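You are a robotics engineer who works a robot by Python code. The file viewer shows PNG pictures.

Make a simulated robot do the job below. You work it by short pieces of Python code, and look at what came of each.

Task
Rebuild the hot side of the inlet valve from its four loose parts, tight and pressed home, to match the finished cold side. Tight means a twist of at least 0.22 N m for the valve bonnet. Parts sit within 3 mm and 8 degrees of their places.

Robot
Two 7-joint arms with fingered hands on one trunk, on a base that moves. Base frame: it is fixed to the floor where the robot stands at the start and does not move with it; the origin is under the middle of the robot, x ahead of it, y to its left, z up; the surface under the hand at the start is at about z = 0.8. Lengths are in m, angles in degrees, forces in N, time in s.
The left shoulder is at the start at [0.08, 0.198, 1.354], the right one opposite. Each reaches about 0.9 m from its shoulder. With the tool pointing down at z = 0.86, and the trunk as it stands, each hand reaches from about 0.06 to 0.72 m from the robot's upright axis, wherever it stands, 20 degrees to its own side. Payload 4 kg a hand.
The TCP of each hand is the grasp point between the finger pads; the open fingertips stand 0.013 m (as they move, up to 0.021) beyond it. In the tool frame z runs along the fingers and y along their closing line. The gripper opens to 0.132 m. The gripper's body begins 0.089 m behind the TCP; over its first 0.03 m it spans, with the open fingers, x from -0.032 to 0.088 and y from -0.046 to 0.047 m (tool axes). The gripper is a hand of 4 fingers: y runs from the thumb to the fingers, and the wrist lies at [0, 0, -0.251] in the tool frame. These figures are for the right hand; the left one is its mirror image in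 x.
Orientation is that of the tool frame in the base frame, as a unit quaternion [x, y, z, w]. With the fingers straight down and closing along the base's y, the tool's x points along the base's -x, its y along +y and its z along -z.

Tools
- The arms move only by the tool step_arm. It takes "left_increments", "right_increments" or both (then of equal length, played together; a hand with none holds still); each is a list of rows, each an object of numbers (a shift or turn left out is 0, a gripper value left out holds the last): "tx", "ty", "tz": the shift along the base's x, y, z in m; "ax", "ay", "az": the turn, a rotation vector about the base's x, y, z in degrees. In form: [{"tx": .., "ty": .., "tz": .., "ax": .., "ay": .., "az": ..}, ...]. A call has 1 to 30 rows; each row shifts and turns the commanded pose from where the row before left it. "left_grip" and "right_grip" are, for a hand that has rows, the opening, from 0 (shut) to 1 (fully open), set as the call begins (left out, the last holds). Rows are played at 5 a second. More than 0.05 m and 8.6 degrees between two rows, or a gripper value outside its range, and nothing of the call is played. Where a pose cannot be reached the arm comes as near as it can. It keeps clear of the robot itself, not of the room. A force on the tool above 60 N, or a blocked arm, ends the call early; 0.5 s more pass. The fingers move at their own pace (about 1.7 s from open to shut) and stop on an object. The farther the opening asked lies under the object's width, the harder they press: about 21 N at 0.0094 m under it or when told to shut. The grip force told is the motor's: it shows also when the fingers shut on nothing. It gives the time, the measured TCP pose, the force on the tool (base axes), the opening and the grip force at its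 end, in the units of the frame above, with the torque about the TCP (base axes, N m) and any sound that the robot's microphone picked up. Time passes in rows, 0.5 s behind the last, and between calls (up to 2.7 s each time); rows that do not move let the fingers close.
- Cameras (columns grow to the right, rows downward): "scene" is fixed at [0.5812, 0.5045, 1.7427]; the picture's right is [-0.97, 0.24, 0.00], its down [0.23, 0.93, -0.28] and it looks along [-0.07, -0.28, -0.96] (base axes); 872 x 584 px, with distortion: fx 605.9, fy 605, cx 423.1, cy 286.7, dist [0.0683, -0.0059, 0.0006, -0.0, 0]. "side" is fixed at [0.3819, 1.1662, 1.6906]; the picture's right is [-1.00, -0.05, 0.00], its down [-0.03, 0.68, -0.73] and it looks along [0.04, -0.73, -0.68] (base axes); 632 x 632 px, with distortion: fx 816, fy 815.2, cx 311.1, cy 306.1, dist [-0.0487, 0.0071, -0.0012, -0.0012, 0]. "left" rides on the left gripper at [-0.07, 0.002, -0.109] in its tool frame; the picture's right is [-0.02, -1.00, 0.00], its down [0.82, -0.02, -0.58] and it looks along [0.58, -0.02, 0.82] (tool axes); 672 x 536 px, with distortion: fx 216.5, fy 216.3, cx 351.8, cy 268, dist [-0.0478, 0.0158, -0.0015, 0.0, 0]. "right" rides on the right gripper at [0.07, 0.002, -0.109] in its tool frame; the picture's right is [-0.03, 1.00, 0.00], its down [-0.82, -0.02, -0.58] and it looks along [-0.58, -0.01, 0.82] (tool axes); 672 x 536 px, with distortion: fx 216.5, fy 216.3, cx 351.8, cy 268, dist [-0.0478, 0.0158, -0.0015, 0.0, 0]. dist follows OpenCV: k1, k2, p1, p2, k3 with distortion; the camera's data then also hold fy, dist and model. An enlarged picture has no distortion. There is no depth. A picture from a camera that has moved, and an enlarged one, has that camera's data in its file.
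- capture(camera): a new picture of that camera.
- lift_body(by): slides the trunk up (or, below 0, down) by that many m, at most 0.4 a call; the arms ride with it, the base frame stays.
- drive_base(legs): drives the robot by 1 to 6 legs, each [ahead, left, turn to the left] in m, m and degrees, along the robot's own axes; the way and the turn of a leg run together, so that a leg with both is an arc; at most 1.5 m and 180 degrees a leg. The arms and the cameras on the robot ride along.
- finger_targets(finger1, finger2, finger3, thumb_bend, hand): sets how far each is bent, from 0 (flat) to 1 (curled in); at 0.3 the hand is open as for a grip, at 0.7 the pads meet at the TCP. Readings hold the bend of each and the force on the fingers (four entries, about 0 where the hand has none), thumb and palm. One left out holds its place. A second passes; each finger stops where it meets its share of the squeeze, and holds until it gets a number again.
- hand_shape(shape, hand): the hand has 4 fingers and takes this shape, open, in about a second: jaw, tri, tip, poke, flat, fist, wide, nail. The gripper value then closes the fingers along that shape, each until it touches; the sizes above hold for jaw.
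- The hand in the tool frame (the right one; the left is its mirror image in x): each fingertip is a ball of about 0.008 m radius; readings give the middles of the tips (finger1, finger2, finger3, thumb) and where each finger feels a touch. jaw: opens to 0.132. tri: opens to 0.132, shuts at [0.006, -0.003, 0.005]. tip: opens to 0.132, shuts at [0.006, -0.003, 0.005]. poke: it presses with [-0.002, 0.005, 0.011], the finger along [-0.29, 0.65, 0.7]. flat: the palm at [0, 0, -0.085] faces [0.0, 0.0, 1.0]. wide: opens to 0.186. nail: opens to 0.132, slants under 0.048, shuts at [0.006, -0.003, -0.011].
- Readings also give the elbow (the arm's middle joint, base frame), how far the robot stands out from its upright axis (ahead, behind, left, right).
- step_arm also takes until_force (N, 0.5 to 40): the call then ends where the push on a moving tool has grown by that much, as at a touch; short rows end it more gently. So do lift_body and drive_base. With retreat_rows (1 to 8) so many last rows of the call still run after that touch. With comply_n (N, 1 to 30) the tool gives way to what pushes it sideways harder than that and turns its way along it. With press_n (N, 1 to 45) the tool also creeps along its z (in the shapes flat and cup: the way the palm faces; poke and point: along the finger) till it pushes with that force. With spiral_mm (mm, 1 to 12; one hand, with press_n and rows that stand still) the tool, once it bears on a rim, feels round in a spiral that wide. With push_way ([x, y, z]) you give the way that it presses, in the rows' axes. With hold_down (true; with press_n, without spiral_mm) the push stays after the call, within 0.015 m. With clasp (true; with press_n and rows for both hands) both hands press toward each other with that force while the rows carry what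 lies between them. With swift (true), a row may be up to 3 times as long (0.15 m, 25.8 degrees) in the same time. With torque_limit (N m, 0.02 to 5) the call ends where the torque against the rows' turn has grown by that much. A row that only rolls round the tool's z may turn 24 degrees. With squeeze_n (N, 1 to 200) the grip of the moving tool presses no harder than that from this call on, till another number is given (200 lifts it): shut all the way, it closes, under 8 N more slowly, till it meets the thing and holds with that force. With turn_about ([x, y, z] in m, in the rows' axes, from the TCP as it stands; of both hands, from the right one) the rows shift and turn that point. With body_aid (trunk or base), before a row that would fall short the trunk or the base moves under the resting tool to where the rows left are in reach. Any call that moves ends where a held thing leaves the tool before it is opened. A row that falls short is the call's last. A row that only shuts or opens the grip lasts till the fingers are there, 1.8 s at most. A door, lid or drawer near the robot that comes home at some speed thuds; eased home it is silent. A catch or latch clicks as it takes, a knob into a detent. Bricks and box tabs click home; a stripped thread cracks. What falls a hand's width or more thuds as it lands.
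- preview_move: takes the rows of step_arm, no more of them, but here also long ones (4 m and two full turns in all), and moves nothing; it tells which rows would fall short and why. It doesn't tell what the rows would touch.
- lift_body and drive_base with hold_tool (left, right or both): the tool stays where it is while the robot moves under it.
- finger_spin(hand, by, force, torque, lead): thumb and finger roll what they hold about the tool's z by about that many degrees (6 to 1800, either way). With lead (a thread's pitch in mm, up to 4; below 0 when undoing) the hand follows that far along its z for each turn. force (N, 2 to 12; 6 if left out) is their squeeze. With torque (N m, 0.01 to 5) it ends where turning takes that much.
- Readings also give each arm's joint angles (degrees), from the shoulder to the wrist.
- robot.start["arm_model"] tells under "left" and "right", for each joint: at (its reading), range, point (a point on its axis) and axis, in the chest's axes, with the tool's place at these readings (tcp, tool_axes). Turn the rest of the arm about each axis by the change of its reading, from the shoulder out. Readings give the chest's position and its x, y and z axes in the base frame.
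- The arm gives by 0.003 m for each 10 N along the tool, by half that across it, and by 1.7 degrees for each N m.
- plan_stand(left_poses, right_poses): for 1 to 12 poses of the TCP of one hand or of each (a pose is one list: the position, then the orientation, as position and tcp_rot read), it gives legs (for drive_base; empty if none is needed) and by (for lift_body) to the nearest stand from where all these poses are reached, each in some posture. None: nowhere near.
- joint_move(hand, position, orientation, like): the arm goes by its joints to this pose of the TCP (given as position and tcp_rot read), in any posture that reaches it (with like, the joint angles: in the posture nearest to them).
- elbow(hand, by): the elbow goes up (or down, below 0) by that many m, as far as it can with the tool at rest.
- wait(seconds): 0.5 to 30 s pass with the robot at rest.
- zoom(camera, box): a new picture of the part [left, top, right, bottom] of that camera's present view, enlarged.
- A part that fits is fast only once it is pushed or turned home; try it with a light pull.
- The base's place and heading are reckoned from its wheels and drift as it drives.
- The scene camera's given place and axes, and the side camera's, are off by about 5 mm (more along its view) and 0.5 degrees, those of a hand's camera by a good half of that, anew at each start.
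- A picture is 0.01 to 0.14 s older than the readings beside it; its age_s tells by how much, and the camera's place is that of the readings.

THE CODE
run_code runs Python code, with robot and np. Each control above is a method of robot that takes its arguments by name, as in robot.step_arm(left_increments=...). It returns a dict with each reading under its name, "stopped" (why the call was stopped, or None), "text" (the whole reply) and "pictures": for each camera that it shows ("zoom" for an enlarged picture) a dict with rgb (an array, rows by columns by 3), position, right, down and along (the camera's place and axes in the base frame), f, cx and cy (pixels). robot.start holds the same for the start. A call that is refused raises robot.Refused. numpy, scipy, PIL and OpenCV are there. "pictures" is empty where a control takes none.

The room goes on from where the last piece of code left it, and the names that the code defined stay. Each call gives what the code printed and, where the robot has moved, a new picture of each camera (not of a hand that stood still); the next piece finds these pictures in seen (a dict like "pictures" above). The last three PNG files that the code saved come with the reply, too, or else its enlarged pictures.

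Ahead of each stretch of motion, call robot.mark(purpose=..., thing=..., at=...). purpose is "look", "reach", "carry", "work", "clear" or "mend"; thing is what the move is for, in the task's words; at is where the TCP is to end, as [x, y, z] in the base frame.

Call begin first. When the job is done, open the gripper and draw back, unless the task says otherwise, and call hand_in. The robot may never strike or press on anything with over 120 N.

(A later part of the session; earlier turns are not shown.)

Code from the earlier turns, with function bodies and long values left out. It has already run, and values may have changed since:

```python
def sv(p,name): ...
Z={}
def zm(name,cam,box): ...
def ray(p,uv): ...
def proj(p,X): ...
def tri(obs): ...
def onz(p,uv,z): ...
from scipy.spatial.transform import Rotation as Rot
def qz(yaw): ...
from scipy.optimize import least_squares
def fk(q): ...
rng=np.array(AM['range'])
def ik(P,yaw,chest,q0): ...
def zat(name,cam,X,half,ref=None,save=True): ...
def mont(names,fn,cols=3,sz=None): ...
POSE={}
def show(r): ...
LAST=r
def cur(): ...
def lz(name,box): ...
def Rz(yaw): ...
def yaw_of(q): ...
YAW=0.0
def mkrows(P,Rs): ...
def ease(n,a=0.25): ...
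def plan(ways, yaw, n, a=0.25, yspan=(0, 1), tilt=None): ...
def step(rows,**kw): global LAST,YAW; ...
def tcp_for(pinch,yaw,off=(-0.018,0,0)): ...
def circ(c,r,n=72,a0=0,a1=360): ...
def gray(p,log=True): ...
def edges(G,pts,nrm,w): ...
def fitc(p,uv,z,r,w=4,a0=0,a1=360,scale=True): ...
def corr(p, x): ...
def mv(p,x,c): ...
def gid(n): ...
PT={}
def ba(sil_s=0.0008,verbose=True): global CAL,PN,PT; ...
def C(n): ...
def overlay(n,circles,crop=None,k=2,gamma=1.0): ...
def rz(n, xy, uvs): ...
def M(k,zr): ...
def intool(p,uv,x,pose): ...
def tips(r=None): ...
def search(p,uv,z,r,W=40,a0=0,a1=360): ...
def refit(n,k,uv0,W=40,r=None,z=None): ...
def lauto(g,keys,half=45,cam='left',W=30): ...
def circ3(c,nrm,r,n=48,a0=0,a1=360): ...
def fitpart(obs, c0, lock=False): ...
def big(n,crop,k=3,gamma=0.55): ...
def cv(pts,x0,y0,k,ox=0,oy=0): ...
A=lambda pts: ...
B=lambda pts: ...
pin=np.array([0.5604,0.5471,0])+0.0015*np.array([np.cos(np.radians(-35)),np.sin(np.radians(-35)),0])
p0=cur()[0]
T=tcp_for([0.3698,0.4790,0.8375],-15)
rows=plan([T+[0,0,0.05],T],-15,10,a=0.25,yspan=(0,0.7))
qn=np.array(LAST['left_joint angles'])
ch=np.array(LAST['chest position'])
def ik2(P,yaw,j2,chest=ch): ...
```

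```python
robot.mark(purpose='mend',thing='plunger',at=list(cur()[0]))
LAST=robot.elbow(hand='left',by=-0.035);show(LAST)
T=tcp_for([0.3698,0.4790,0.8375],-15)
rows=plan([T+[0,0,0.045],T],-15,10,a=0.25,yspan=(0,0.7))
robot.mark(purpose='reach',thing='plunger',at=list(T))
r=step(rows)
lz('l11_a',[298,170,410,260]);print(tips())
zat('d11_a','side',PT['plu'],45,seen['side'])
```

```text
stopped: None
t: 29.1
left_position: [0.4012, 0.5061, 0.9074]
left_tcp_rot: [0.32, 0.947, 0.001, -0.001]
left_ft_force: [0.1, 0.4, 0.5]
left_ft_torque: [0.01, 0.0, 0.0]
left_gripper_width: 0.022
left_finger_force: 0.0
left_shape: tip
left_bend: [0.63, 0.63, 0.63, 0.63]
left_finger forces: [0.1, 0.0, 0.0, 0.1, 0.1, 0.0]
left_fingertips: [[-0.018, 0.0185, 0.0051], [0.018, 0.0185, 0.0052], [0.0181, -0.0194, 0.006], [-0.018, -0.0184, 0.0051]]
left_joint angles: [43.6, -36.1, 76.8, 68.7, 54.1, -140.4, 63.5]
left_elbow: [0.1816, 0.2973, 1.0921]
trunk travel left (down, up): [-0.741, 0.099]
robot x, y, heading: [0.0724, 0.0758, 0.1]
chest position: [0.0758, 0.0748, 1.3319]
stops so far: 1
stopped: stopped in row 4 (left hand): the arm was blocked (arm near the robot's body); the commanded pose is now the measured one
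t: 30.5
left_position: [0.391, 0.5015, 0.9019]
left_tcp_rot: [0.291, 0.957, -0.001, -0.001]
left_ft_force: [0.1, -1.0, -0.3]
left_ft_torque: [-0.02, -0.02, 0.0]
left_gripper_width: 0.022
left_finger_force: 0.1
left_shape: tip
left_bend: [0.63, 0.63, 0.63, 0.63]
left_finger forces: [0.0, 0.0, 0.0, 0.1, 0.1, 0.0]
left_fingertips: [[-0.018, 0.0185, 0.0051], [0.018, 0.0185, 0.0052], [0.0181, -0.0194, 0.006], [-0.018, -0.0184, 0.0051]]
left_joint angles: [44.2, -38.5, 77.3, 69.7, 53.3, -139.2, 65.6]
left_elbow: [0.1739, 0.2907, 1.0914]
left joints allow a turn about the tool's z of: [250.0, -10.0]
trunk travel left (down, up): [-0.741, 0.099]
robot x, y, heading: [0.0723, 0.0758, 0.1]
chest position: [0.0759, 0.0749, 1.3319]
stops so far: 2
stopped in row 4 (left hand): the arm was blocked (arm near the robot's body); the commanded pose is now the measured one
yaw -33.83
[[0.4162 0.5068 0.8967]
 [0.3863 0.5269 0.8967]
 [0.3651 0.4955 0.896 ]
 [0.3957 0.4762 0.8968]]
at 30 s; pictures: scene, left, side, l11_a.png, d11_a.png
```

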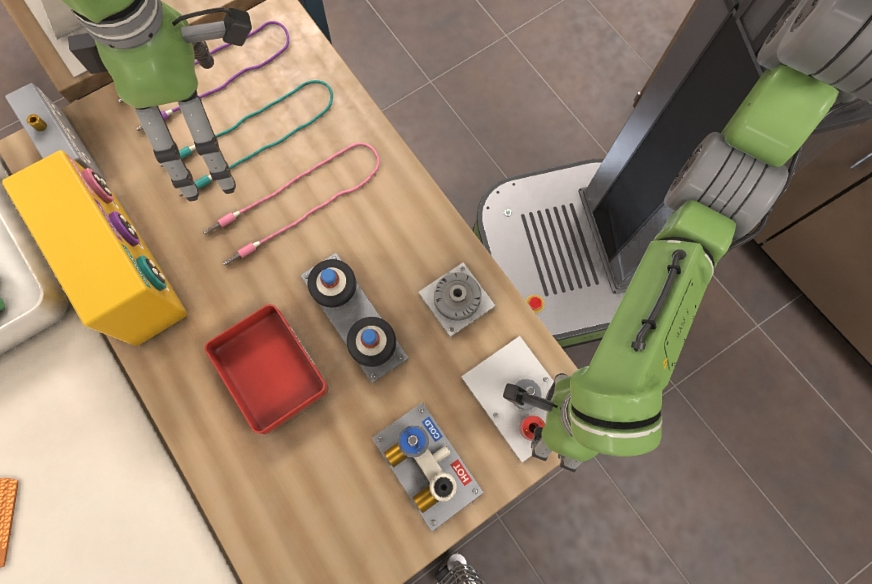

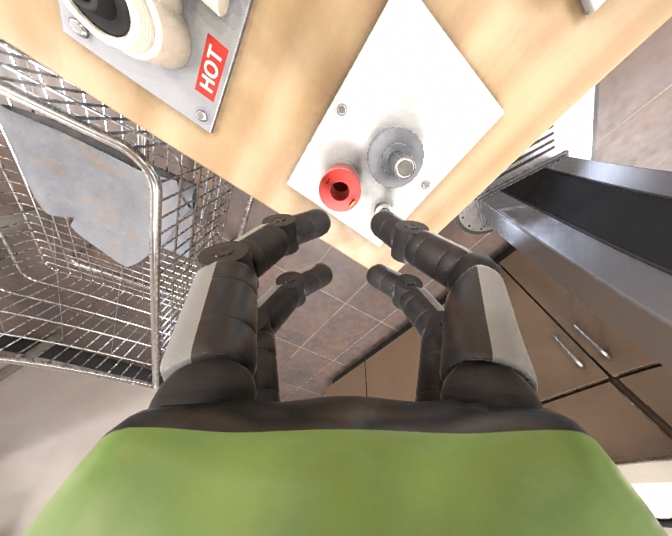

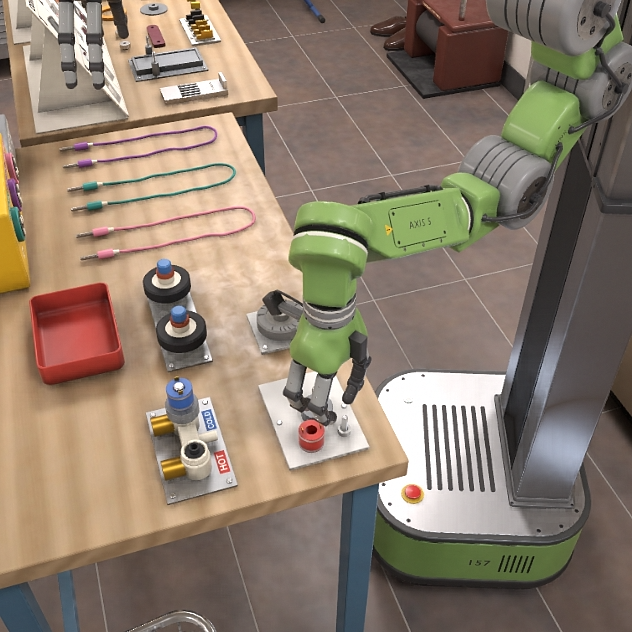

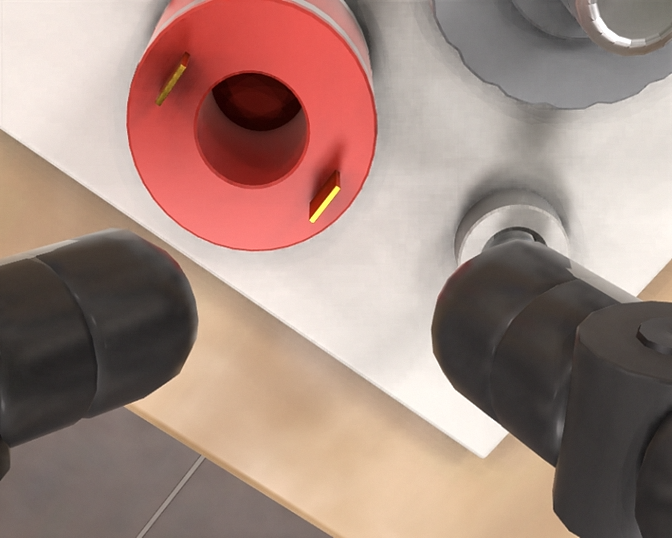

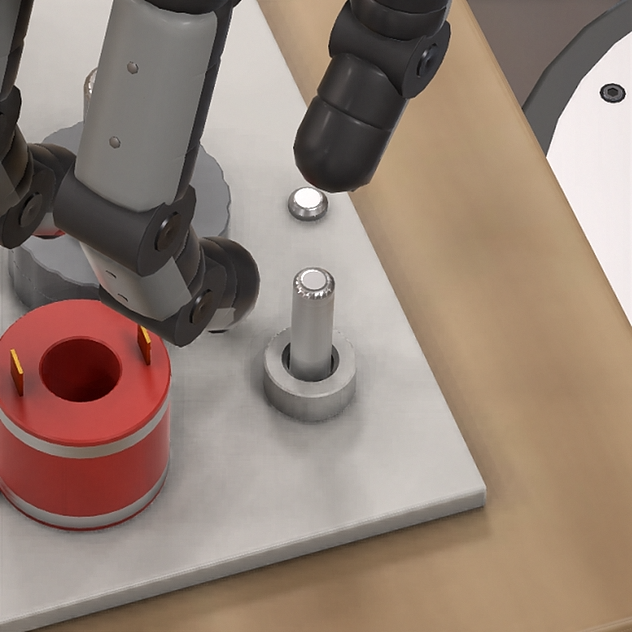

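```python
def track(q,path):
    q=np.array(q,float)
    for P,yaw,c in path:
        Rt=Rz(yaw).as_matrix();q1=q.copy()
        def f(q):
            p,R,_=fk(q);return np.r_[(p+c-P)*1000,Rot.from_matrix(R@Rt.T).as_rotvec()*200,(q-q1)*0.02]
        q=least_squares(f,q1).x
    return q.round(0)
qn=np.array(LAST['left_joint angles']);ch=np.array(LAST['chest position']);p0=cur()[0]
for up in(0,0.05,0.085):
    a=[(p0,YAW,ch+[0,0,up*u]) for u in np.linspace(0,1,6)];c=ch+[0,0,up]
    b=[(p0+(T+[0,0,0.04]-p0)*u,YAW+(-15-YAW)*u,c) for u in np.linspace(0,1,6)]
    d=[(T+[0,0,0.04*(1-u)],-15,c) for u in np.linspace(0,1,4)]
    V=np.array([0.56,0.565,0.85]);e=[(T+(V-T)*u,-15,c) for u in np.linspace(0,1,12)]
    print(up,track(qn,a),track(qn,a+b),track(qn,a+b+d),track(qn,a+b+d+e))
```

```text
0 [  44.  -38.   77.   69.   53. -139.   65.] [  47.  -47.   75.   76.   48. -132.   76.] [  47.  -44.   68.   76.   43. -124.   71.] [  36.   11.   47.   36.   39. -117.   78.]
0.05 [  44.  -34.   67.   70.   46. -129.   58.] [  47.  -43.   66.   76.   42. -122.   70.] [  47.  -39.   59.   73.   38. -114.   66.] [  36.   15.   38.   35.   34. -107.   73.]
0.085 [  44.  -32.   61.   69.   42. -122.   54.] [  47.  -40.   60.   74.   38. -115.   66.] [  47.  -36.   54.   70.   34. -107.   62.] [ 36.  18.  31.  32.  30. -99.  69.]
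at 30 s; pictures: none, as the robot has not moved
```

```python
T1=T+[0,0,0.045]
for j2 in(-26,-22,-18):
    qg=ik2(T1,-15,j2,ch);print(qg)
qg=ik2(T1,-15,-22,ch)[0]
for u in np.linspace(0,1,6):
    p,R,_=fk(qn+(qg-qn)*u);print((p+ch).round(3),np.degrees(np.arccos(-R[2,2])).round(1))
print(track(qg,[(T1-[0,0,0.045*u],-15,ch) for u in np.linspace(0,1,4)]))
```

```text
(array([  47.,  -26.,   40.,  102.,   70., -160.,   98.]), np.float64(0.0), array([ 0.027,  0.142, -0.151]), array([0.155, 0.273, 1.028]))
(array([  47.,  -23.,   36.,  105.,   74., -164.,  102.]), np.float64(0.07), array([ 0.032,  0.148, -0.154]), array([0.157, 0.275, 1.022]))
(array([  47.,  -23.,   35.,  106.,   74., -164.,  102.]), np.float64(0.3), array([ 0.032,  0.148, -0.154]), array([0.157, 0.275, 1.022]))
code35:7: RuntimeWarning: invalid value encountered in arccos
  p,R,_=fk(qn+(qg-qn)*u);print((p+ch).round(3),np.degrees(np.arccos(-R[2,2])).round(1))
[0.39  0.501 0.905] nan
[0.383 0.497 0.898] 0.4
[0.376 0.493 0.892] 0.8
[0.368 0.49  0.888] 0.8
[0.361 0.488 0.885] 0.4
[0.353 0.487 0.883] nan
[  47.  -17.   20.  109.   59. -147.   88.]
at 30 s; pictures: none, as the robot has not moved
```

```python
T1=T+[0,0,0.030]
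qg=ik2(T1,-15,-23,ch)[0];print(qg)
robot.mark(purpose='mend',thing='plunger',at=list(T1))
LAST=robot.joint_move(hand='left',position=list(T1),orientation=list(qz(-15)),like=list(qg));show(LAST);YAW=yaw_of(cur()[1])
lz('l12_a',[298,170,410,260]);print(tips())
```

```text
[  47.  -23.   34.  105.   67. -156.   95.]
stopped: stopped (left hand): the arm was blocked (arm near the robot's body); the commanded pose is now the measured one
t: 31.6
left_position: [0.3855, 0.499, 0.8947]
left_tcp_rot: [0.264, 0.964, -0.002, -0.003]
left_ft_force: [0.2, 0.2, 0.6]
left_ft_torque: [-0.02, 0.0, -0.03]
left_gripper_width: 0.022
left_finger_force: 0.1
left_shape: tip
left_bend: [0.63, 0.63, 0.63, 0.63]
left_finger forces: [0.1, 0.0, 0.0, 0.1, 0.0, 0.1]
left_fingertips: [[-0.018, 0.0185, 0.0051], [0.018, 0.0185, 0.0052], [0.0181, -0.0194, 0.006], [-0.018, -0.0184, 0.0051]]
left_joint angles: [44.6, -39.5, 76.7, 70.2, 51.9, -137.3, 67.0]
left_elbow: [0.1721, 0.2886, 1.0894]
trunk travel left (down, up): [-0.741, 0.099]
robot x, y, heading: [0.0723, 0.0758, 0.1]
chest position: [0.0772, 0.0747, 1.3311]
stops so far: 3
stopped (left hand): the arm was blocked (arm near the robot's body); the commanded pose is now the measured one
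[[0.4104 0.5057 0.8894]
 [0.3794 0.5241 0.8895]
 [0.36   0.4915 0.8889]
 [0.3916 0.474  0.8896]]
at 32 s; pictures: scene, left, side, l12_a.png
```

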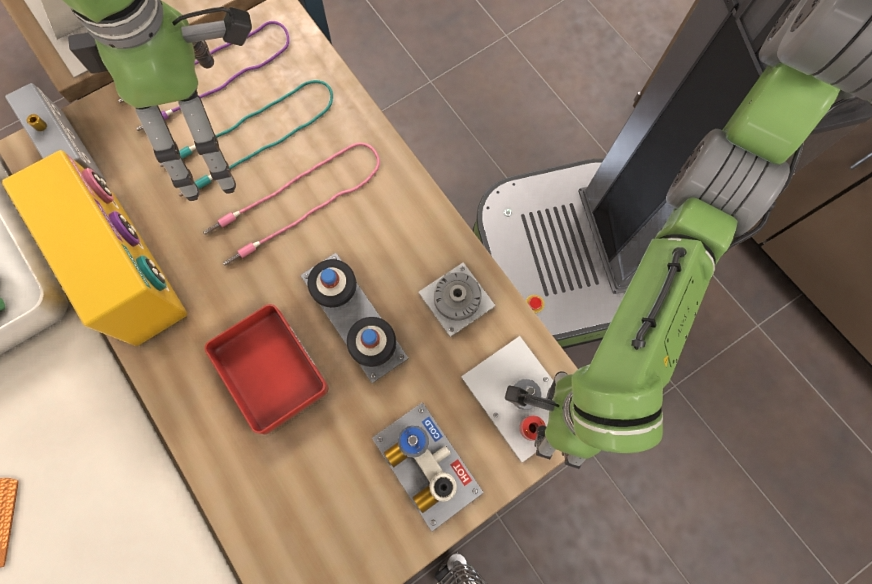

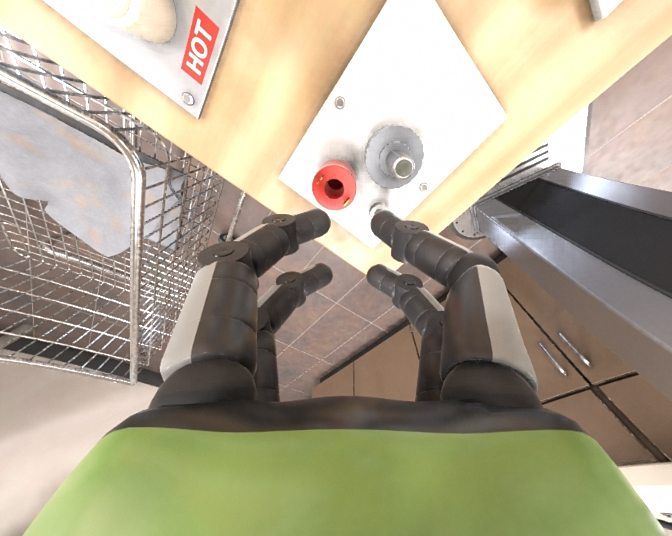

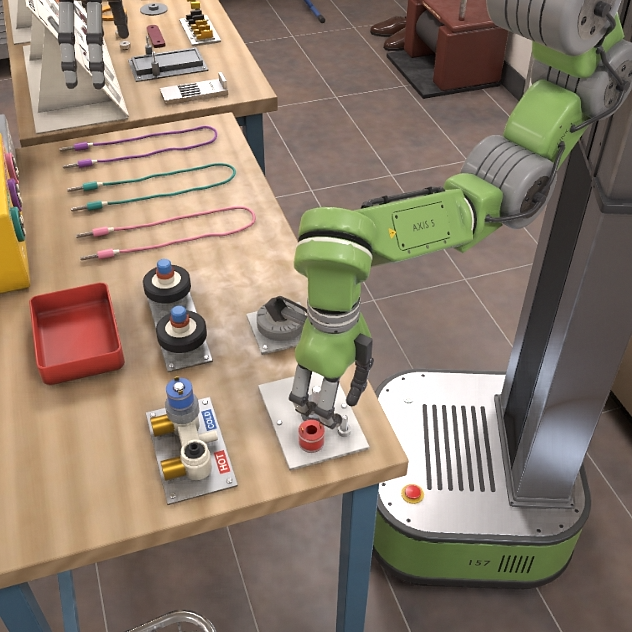

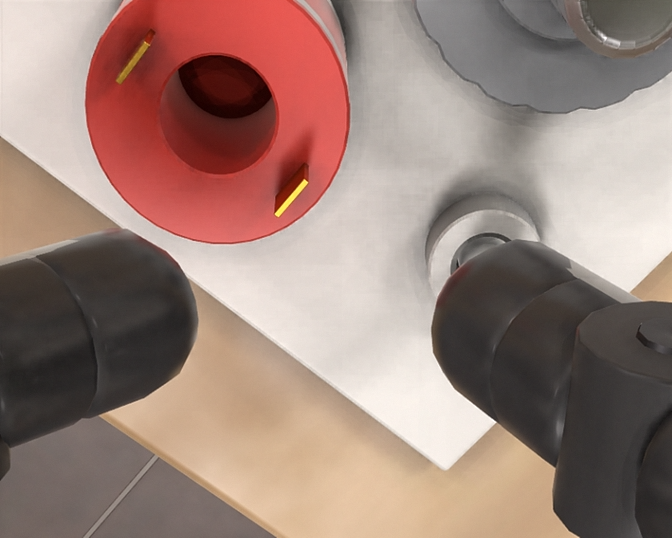

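```python
qn=np.array(LAST['left_joint angles']);ch=np.array(LAST['chest position']);p0=cur()[0]
dv=np.array([-0.055,0.085,0]);c=ch+dv
a=[(p0,YAW,ch+dv*u) for u in np.linspace(0,1,8)]
b=[(p0+(T+[0,0,0.04]-p0)*u,YAW+(-15-YAW)*u,c) for u in np.linspace(0,1,6)]
e=[(T+(V-T)*u,-15,c) for u in np.linspace(0,1,12)]
for s_ in(a,a+b,a+b+e):
    q=track(qn,s_);print(q,fk(q)[2][2].round(3))
robot.mark(purpose='mend',thing='plunger',at=list(p0))
LAST=robot.drive_base(legs=[[-0.055,0.085,0]],hold_tool='left');show(LAST);YAW=yaw_of(cur()[1])
```

```text
[  27.  -42.   80.   69.   50. -135.   83.] [-0.023  0.145 -0.125]
[  27.  -52.   79.   75.   47. -129.   95.] [-0.041  0.136 -0.103]
[  24.   12.   48.   33.   38. -115.   89.] [ 0.109  0.21  -0.164]
stopped: None
t: 33.0
left_position: [0.3854, 0.4987, 0.8949]
left_tcp_rot: [0.264, 0.964, -0.002, -0.003]
left_ft_force: [0.3, -0.3, 0.2]
left_ft_torque: [-0.01, -0.03, -0.01]
left_gripper_width: 0.022
left_finger_force: 0.0
left_shape: tip
left_bend: [0.63, 0.63, 0.63, 0.63]
left_finger forces: [0.0, 0.0, 0.0, 0.0, 0.1, 0.0]
left_fingertips: [[-0.018, 0.0185, 0.0051], [0.018, 0.0185, 0.0052], [0.0181, -0.0194, 0.006], [-0.018, -0.0184, 0.0051]]
left_joint angles: [44.1, -39.8, 76.9, 70.3, 51.9, -137.2, 67.4]
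left_elbow: [0.1701, 0.2863, 1.0908]
trunk travel left (down, up): [-0.741, 0.099]
robot x, y, heading: [0.0747, 0.0755, -0.3]
chest position: [0.0751, 0.0776, 1.3316]
stops so far: 3
cut short: leg 1
at 33 s; pictures: scene, side
```

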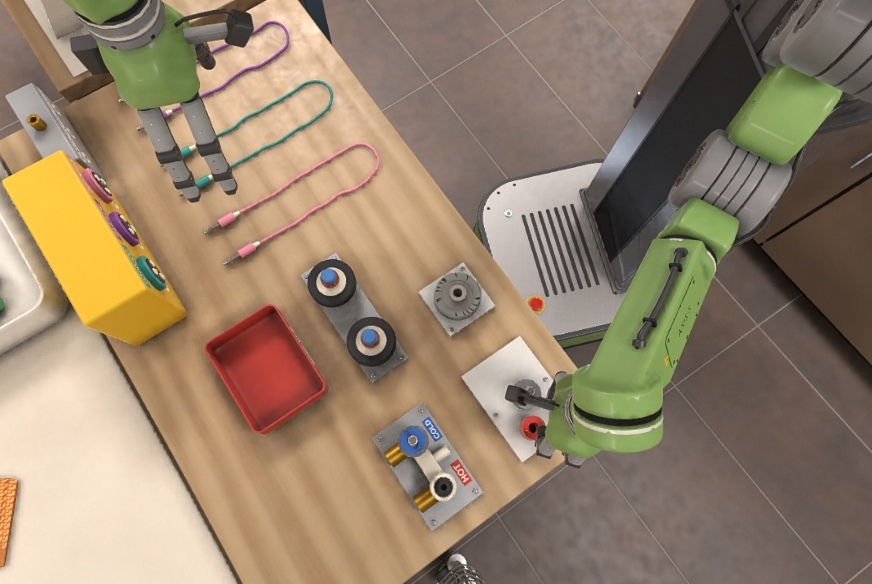

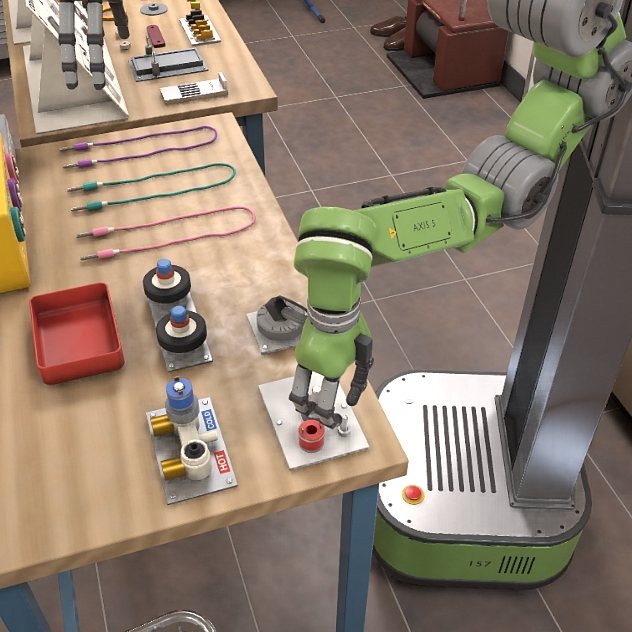

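```python
qn=np.array(LAST['left_joint angles']);ch=np.array(LAST['chest position']);p0=cur()[0]
dv=np.array([-0.044,-0.028,0]);c=ch+dv
b=[(p0+dv+(T-p0-dv)*u,YAW+(-15-YAW)*u,c) for u in np.linspace(0,1,6)]
e=[(T+(V-T)*u,-15,c) for u in np.linspace(0,1,12)]
for s_ in(b,b+e):
    q=track(qn,s_);print(q,fk(q)[2][2].round(3))
robot.mark(purpose='reach',thing='plunger',at=list(p0+dv))
LAST=robot.drive_base(legs=[[-0.044,-0.028,0]]);show(LAST);YAW=yaw_of(cur()[1])
```

```text
[  44.  -33.   67.   65.   43. -124.   74.] [ 0.011  0.133 -0.14 ]
[  35.   30.   33.   27.   35. -108.   75.] [ 0.146  0.244 -0.145]
stopped: None
t: 34.6
left_position: [0.3398, 0.4681, 0.8958]
left_tcp_rot: [0.264, 0.965, -0.001, -0.001]
left_ft_force: [0.5, -0.1, -0.2]
left_ft_torque: [-0.01, 0.01, -0.03]
left_gripper_width: 0.022
left_finger_force: 0.0
left_shape: tip
left_bend: [0.63, 0.63, 0.63, 0.63]
left_finger forces: [0.0, 0.1, 0.0, 0.0, 0.0, 0.0]
left_fingertips: [[-0.018, 0.0185, 0.0051], [0.018, 0.0185, 0.0052], [0.0181, -0.0194, 0.006], [-0.018, -0.0184, 0.0051]]
left_joint angles: [44.1, -39.9, 76.8, 70.3, 51.9, -137.2, 67.4]
left_elbow: [0.1212, 0.2613, 1.0914]
trunk travel left (down, up): [-0.741, 0.099]
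robot x, y, heading: [0.0259, 0.0466, -0.7]
chest position: [0.0258, 0.0455, 1.3318]
stops so far: 3
at 35 s; pictures: scene, right, left, side
```

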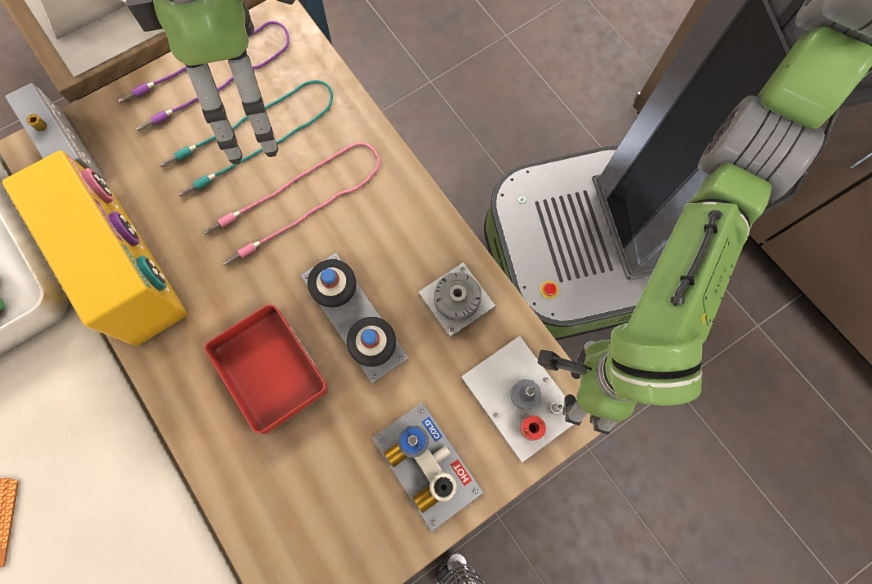

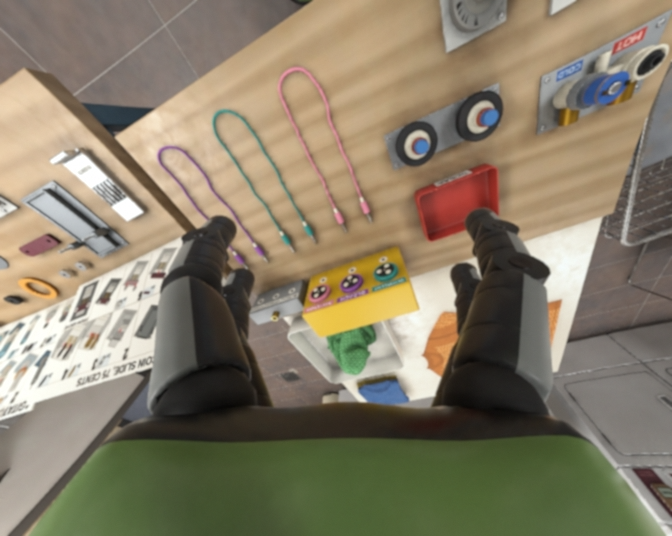

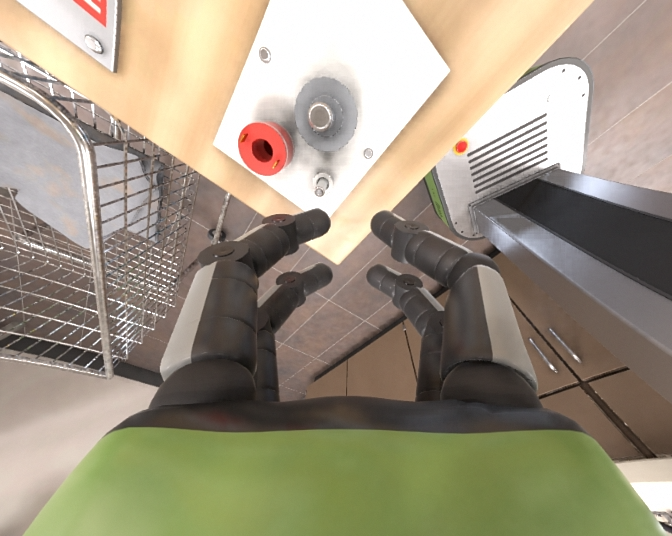

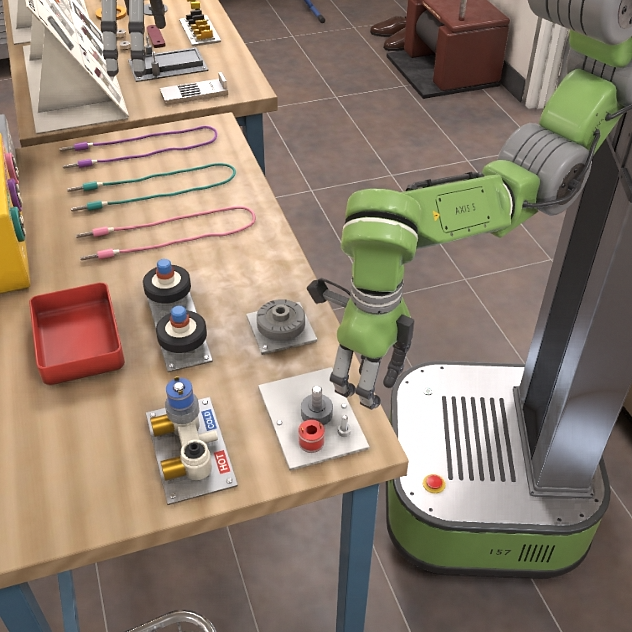

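```python
OFF=np.zeros(6)
def locate(g,keys,W=45,half=45):
    global OFF
    PN[g]=OFF.copy()
    ref=corr(robot.capture(camera='left')['pictures']['left'],CAL['l']);ob=[];ims=[]
    for k in keys:
        n=f'l{g}_{k}';zat(n,'left',PT[k]-OFF[:3],half,ref,False);POSE[n]=cur()
    for rep in range(2):
        ob=[];ims=[]
        for k in keys:
            n=f'l{g}_{k}';uv,im=refit(n,k,proj(C(n),PT[k])[0],W if rep==0 else 12);ob.append((n,k,uv));ims.append(im)
        def f(x):
            return np.r_[np.concatenate([(proj(mv(corr({a:b for a,b in Z[n].items() if a!='rgb'},CAL['l']),x,POSE[n][0]),PT[k])[0]-uv)/2 for n,k,uv in ob]),x/np.array([.004,.004,.001,.003,.003,.01])]
        s=least_squares(f,PN[g],x_scale=0.001,loss='cauchy',f_scale=2);PN[g]=s.x
    print('hand is really at reading +',(s.x[:3]*1000).round(2),'mm, turn',np.degrees(s.x[3:]).round(2),'res px',(s.fun[:-6]*2).round(1))
    OFF=s.x.copy();OFF[3:5]=0;mont(ims,'m1.png',len(ims));return s.x
x=locate(13,['r1','r2','coil','bon2','plu','v3'])
```

```text
l13_r1 shift px [ 2.9 18.3] r 2.77 e 0.3 at [0.3687 0.4352 0.8089]
l13_r2 shift px [14.1 32.7] r 2.58 e 0.48 at [0.456  0.4686 0.809 ]
l13_coil shift px [ 9.8 20.5] r 7.43 e 0.19 at [0.4111 0.4997 0.8337]
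l13_bon2 shift px [ 5.3 31.4] r 5.07 e 0.71 at [0.4061 0.4504 0.8596]
l13_plu shift px [ 5.8 13.4] r 2.52 e 0.49 at [0.3681 0.4793 0.8384]
l13_v3 shift px [34.9 37.1] r 2.72 e 0.51 at [0.513  0.5641 0.8067]
l13_r1 shift px [1.2 0.2] r 2.78 e 0.29 at [0.3708 0.4344 0.8089]
l13_r2 shift px [1.5 0.1] r 2.6 e 0.38 at [0.4587 0.468  0.809 ]
l13_coil shift px [-1.3 -0.2] r 7.49 e 0.13 at [0.4134 0.4993 0.8337]
l13_bon2 shift px [-1.4  1. ] r 5.11 e 0.72 at [0.4084 0.4497 0.8596]
l13_plu shift px [0.6 1.1] r 2.42 e 0.27 at [0.3697 0.479  0.8384]
l13_v3 shift px [-0.   0.2] r 2.74 e 0.49 at [0.5162 0.5643 0.8067]
hand is really at reading + [ 2.15 -0.97  0.78] mm, turn [ 0.13 -0.12  0.01] res px [-0.6  0.6 -1.4 -0.   1.1  0.8  1.4 -0.6 -0.5 -0.2 -0.2 -0.1]
at 35 s; pictures: none, as the robot has not moved
```

```python
T=tcp_for([0.3698,0.4790,0.8372],-25)-OFF[:3]*[1,1,0.5]
robot.mark(purpose='reach',thing='plunger',at=list(T))
r=step(plan([T+[0,0,0.03],T],-25,8,a=0.3,yspan=(0,0.6)))
lz('l14_a',[298,170,410,260]);print(tips())
x=locate(14,['r1','coil','bon2','plu'],W=30)
print(Rot.from_quat(cur()[1]).inv().apply(PT['plu']-x[:3]-cur()[0]))
```

```text
stopped: None
t: 36.5
left_position: [0.3531, 0.4896, 0.8359]
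left_tcp_rot: [0.218, 0.976, 0.0, -0.002]
left_ft_force: [1.0, 0.0, -0.3]
left_ft_torque: [0.0, -0.03, 0.0]
left_gripper_width: 0.022
left_finger_force: 0.0
left_shape: tip
left_bend: [0.63, 0.63, 0.63, 0.63]
left_finger forces: [0.0, 0.1, 0.1, 0.1, 0.0, 0.1]
left_fingertips: [[-0.018, 0.0185, 0.0051], [0.018, 0.0185, 0.0052], [0.0181, -0.0194, 0.006], [-0.018, -0.0184, 0.0051]]
left_joint angles: [45.1, -31.0, 65.8, 65.3, 43.5, -124.4, 63.5]
left_elbow: [0.1373, 0.2716, 1.0699]
left joints allow a turn about the tool's z of: [250.0, -110.0]
trunk travel left (down, up): [-0.741, 0.099]
robot x, y, heading: [0.0262, 0.0469, -0.7]
chest position: [0.0301, 0.0499, 1.332]
stops so far: 3
yaw -25.18
[[0.3772 0.4987 0.8307]
 [0.3447 0.514  0.8308]
 [0.3284 0.4798 0.83  ]
 [0.3615 0.4653 0.8307]]
l14_r1 shift px [-2.2 -7.4] r 2.67 e 0.46 at [0.3717 0.4345 0.8089]
l14_coil shift px [-9.4 -7.9] r 7.51 e 0.25 at [0.4141 0.4996 0.8337]
l14_bon2 shift px [-15.7 -10.5] r 5.12 e 0.98 at [0.4092 0.4502 0.8596]
l14_plu shift px [-7.  -4.8] r 2.44 e 0.26 at [0.3705 0.4794 0.8384]
l14_r1 shift px [ 1.7 -0.5] r 2.67 e 0.47 at [0.3709 0.4343 0.8089]
l14_coil shift px [ 0.6 -1.7] r 7.52 e 0.24 at [0.4134 0.4991 0.8337]
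l14_bon2 shift px [-1.5  0.8] r 5.12 e 1.19 at [0.4084 0.4496 0.8596]
l14_plu shift px [0.3 0.7] r 2.44 e 0.23 at [0.3698 0.479  0.8384]
hand is really at reading + [ 1.4  -1.31  0.78] mm, turn [ 0.25 -0.01 -0.16] res px [-1.7  0.5 -0.6  1.7  1.6 -0.8 -0.3 -0.7]
[-0.0178 -0.0019 -0.0018]
at 37 s; pictures: scene, right, left, side, l14_a.png, m1.png
```

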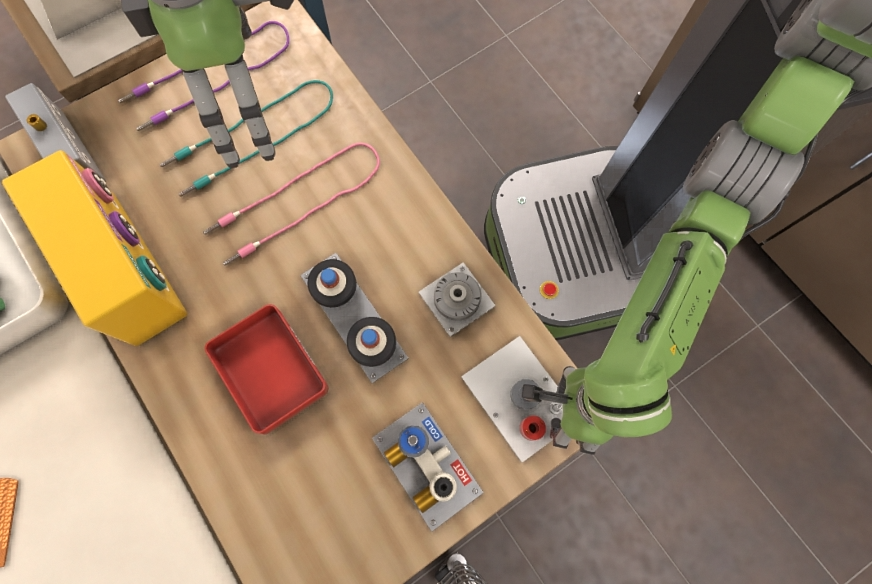

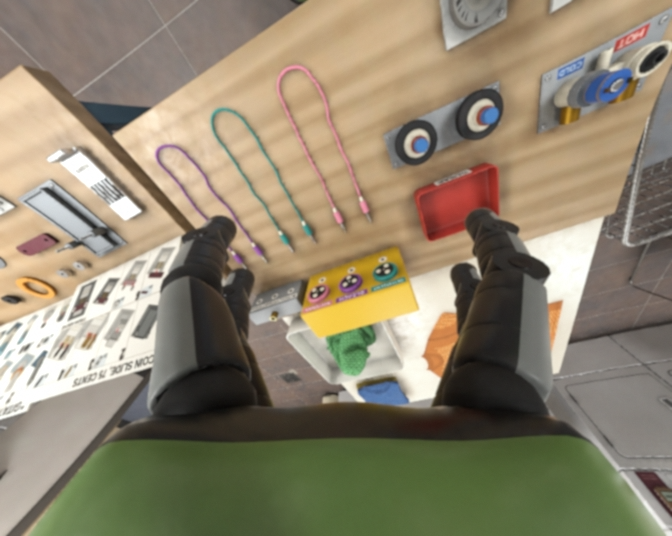

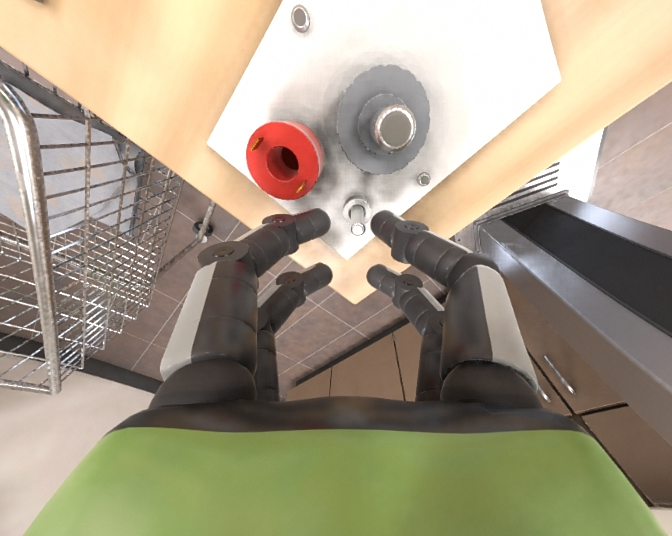

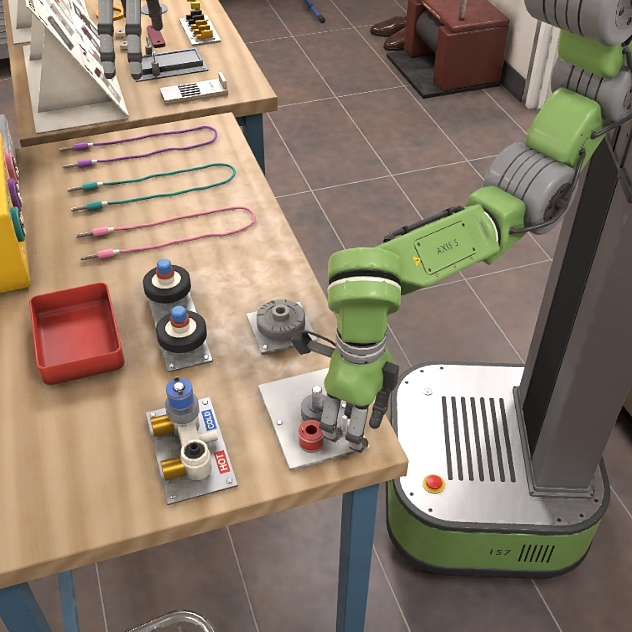

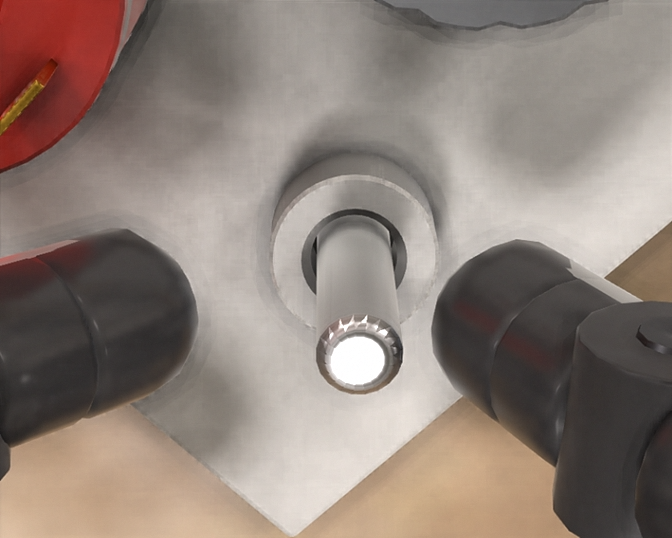

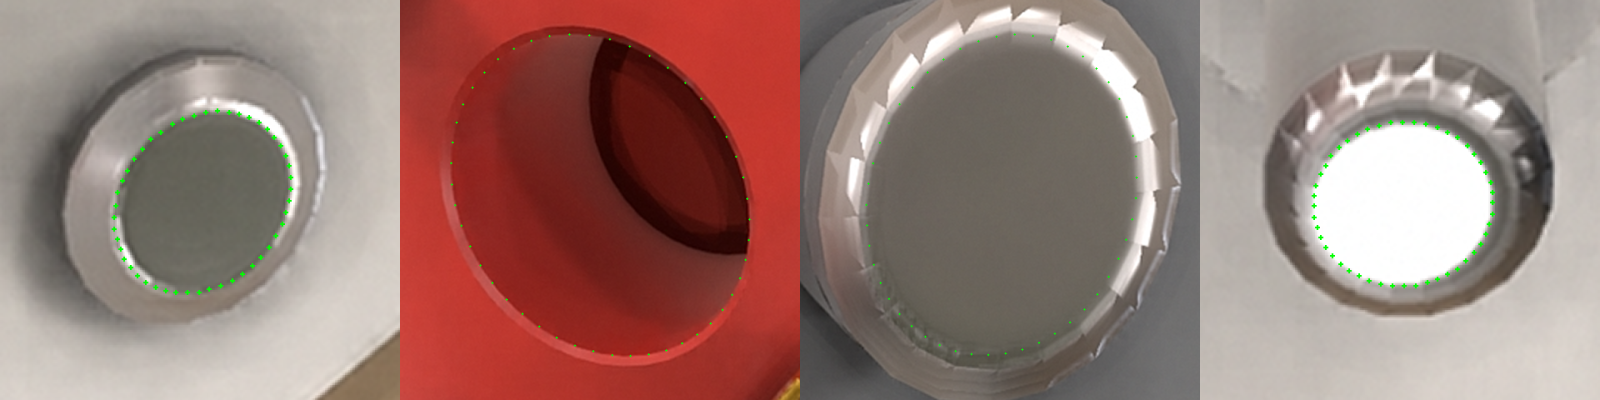

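```python
rc=robot.capture(camera='left');print(rc.keys());print(rc['text'][:400])
def camT(p): 
    R=np.stack([p['right'],p['down'],p['along']],1);U,_,Vt=np.linalg.svd(R);return np.array(p['position']),U@Vt
# the camera's nominal place in the tool frame, from pictures taken at rest
Ms=[]
for n in['l_parts','l2_a','l3_r1','l6_v3','l8_v3','l13_r1','l14_a','l14_plu']:
    o,R=camT(Z[n]);Rt=Rot.from_quat(POSE[n][1]).inv();print(n,Rt.apply(o-POSE[n][0]),(Rt.as_matrix()@R)[:,2],o)
print(rc['pictures']['left']['position'])
```

```text
dict_keys(['stopped', 'text', 'taken', 'pictures'])
taken
l_parts [-0.0704  0.0034 -0.109 ] [ 0.577  -0.0154  0.8166] [0.4284 0.3928 1.0958]
l2_a [-0.0704  0.0009 -0.1093] [ 0.5762 -0.0124  0.8172] [0.4296 0.37   1.0034]
l3_r1 [-0.0692  0.0006 -0.1069] [ 0.5791 -0.015   0.8151] [0.4059 0.4099 0.9296]
l6_v3 [-0.0717  0.0021 -0.1102] [ 0.5777 -0.0154  0.8161] [0.5527 0.4937 0.981 ]
l8_v3 [-0.0697  0.0024 -0.1088] [ 0.5774 -0.0177  0.8163] [0.553  0.4971 0.9944]
l13_r1 [-0.0683  0.0012 -0.1088] [ 0.5777 -0.0154  0.8161] [0.3994 0.4345 1.0045]
l14_a [-0.07    0.0032 -0.1081] [ 0.5772 -0.0179  0.8164] [0.4182 0.4626 0.9437]
l14_plu [-0.07    0.0032 -0.1081] [ 0.5772 -0.0179  0.8164] [0.4182 0.4626 0.9437]
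[0.4182 0.4626 0.9437]
at 37 s; pictures: none, as the robot has not moved
```

```python
o2,R2=camT(corr(Z['l2_t1'],CAL['l']));Rt2=Rot.from_quat(POSE['l2_t1'][1]).inv()
TCo,TCR=Rt2.apply(o2-POSE['l2_t1'][0]),Rt2.as_matrix()@R2
print(TCo,TCR.T)
def intoolcam(n):
    q=dict(Z[n]);q['position']=TCo;q['right'],q['down'],q['along']=TCR.T;return q
def truepose(n):
    o,R=camT(C(n));Rw=R@TCR.T;return o-Rw@TCo,Rot.from_matrix(Rw)
for n in['l1_parts','l2_a','l3_r1','l6_v3','l8_v3','l13_r1','l14_plu']:
    p,R=truepose(n);print(n,((p-POSE[n][0])*1000).round(2),(R*Rot.from_quat(POSE[n][1]).inv()).as_rotvec(degrees=True).round(2))
p,R=truepose('l14_plu');print('plunger top in tool',R.inv().apply(PT['plu']-p))
pc=intoolcam('l14_a');print(proj(pc,[[-0.018,0,0.005],[-0.018,0.0105,0.005],[-0.018,-0.0105,0.005],R.inv().apply(PT['plu']-p)]))
```

```text
[-0.0684  0.0007 -0.1093] [[-0.0239 -0.9997  0.0004]
 [ 0.8168 -0.0198 -0.5766]
 [ 0.5764 -0.0135  0.817 ]]
l1_parts [ 1.09 -0.37 -0.18] [ 0.02 -0.1   0.15]
l2_a [0.24 0.14 0.01] [0.09 0.07 0.  ]
l3_r1 [ 0.77  0.82 -0.94] [ 0.15 -0.31  0.06]
l6_v3 [ 0.67 -0.53  0.16] [ 0.19  0.13 -0.06]
l8_v3 [ 0.93  0.41 -0.48] [0.06 0.19 0.24]
l13_r1 [0.07 0.14 0.43] [0.08 0.03 0.14]
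l14_plu [ 1.58  0.39 -0.33] [0.13 0.12 0.15]
plunger top in tool [-0.0184 -0.0035 -0.003 ]
[[318.1394 326.635 ]
 [208.4404 324.1695]
 [427.5856 329.0948]
 [357.0523 359.8996]]
at 37 s; pictures: none, as the robot has not moved
```

```python
robot.mark(purpose='reach',thing='plunger',at=list(cur()[0]+[-0.0012,-0.0035,0.0005]))
r=step([dict(tx=-0.0012,ty=-0.0035,tz=0.0005),{}])
lz('l15_a',[298,170,410,260])
uv=refit('l15_a','plu',np.array([316,358.]),25)[0] if PN.setdefault(15,OFF.copy()) is not None else 0
q=onz(intoolcam('l15_a'),uv,-0.0025);print('plunger top in tool',q)
if abs(q[0]+0.018)<0.0012 and abs(q[1])<0.0012:
    r=step([{}],left_grip=0.0,squeeze_n=6)
    lz('l16_a',[298,170,410,260])
```

```text
stopped: None
t: 37.2
left_position: [0.3534, 0.4866, 0.8366]
left_tcp_rot: [0.218, 0.976, 0.0, -0.001]
left_ft_force: [-0.2, 0.2, -0.3]
left_ft_torque: [-0.02, 0.02, -0.01]
left_gripper_width: 0.022
left_finger_force: 0.0
left_shape: tip
left_bend: [0.63, 0.63, 0.63, 0.63]
left_finger forces: [0.0, 0.1, 0.0, 0.0, 0.0, 0.1]
left_fingertips: [[-0.018, 0.0185, 0.0051], [0.018, 0.0185, 0.0052], [0.0181, -0.0194, 0.006], [-0.018, -0.0184, 0.0051]]
left_joint angles: [44.8, -32.0, 66.2, 66.0, 43.5, -124.6, 63.9]
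left_elbow: [0.1308, 0.2677, 1.0721]
left joints allow a turn about the tool's z of: [250.0, -110.0]
trunk travel left (down, up): [-0.741, 0.099]
robot x, y, heading: [0.0262, 0.0469, -0.7]
chest position: [0.03, 0.0497, 1.332]
stops so far: 3
yaw -25.18
l15_a shift px [-1.1  1.8] r 2.44 e 0.24 at [0.369  0.4781 0.8384]
plunger top in tool [-0.0181  0.0003 -0.0025]
stopped: None
t: 38.5
left_position: [0.3533, 0.4867, 0.8364]
left_tcp_rot: [0.218, 0.976, 0.0, -0.001]
left_ft_force: [0.3, 0.3, 1.4]
left_mean force: [-0.07, 0.14, 0.06]
left_ft_torque: [-0.01, 0.0, -0.03]
left_gripper_width: 0.0
left_finger_force: 5.7
left_shape: tip
left_bend: [0.68, 0.71, 0.71, 0.7]
left_finger forces: [4.2, 0.0, 0.1, 0.0, 4.4, 0.0]
left_fingertips: [[-0.018, 0.0113, 0.0057], [0.018, 0.0067, 0.0044], [0.018, -0.0058, 0.0047], [-0.0183, -0.0091, 0.0053]]
left_touch: [[-0.0171, 0.0049, 0.0065], -, -, [-0.0184, -0.003, 0.0062]]
left_joint angles: [44.8, -32.0, 66.2, 66.0, 43.6, -124.6, 63.9]
left_elbow: [0.1308, 0.2677, 1.0721]
left joints allow a turn about the tool's z of: [250.0, -110.0]
trunk travel left (down, up): [-0.741, 0.099]
robot x, y, heading: [0.0262, 0.0469, -0.7]
chest position: [0.0302, 0.0499, 1.332]
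stops so far: 3
yaw -25.18
at 39 s; pictures: scene, left, side, l15_a.png, l16_a.png
```

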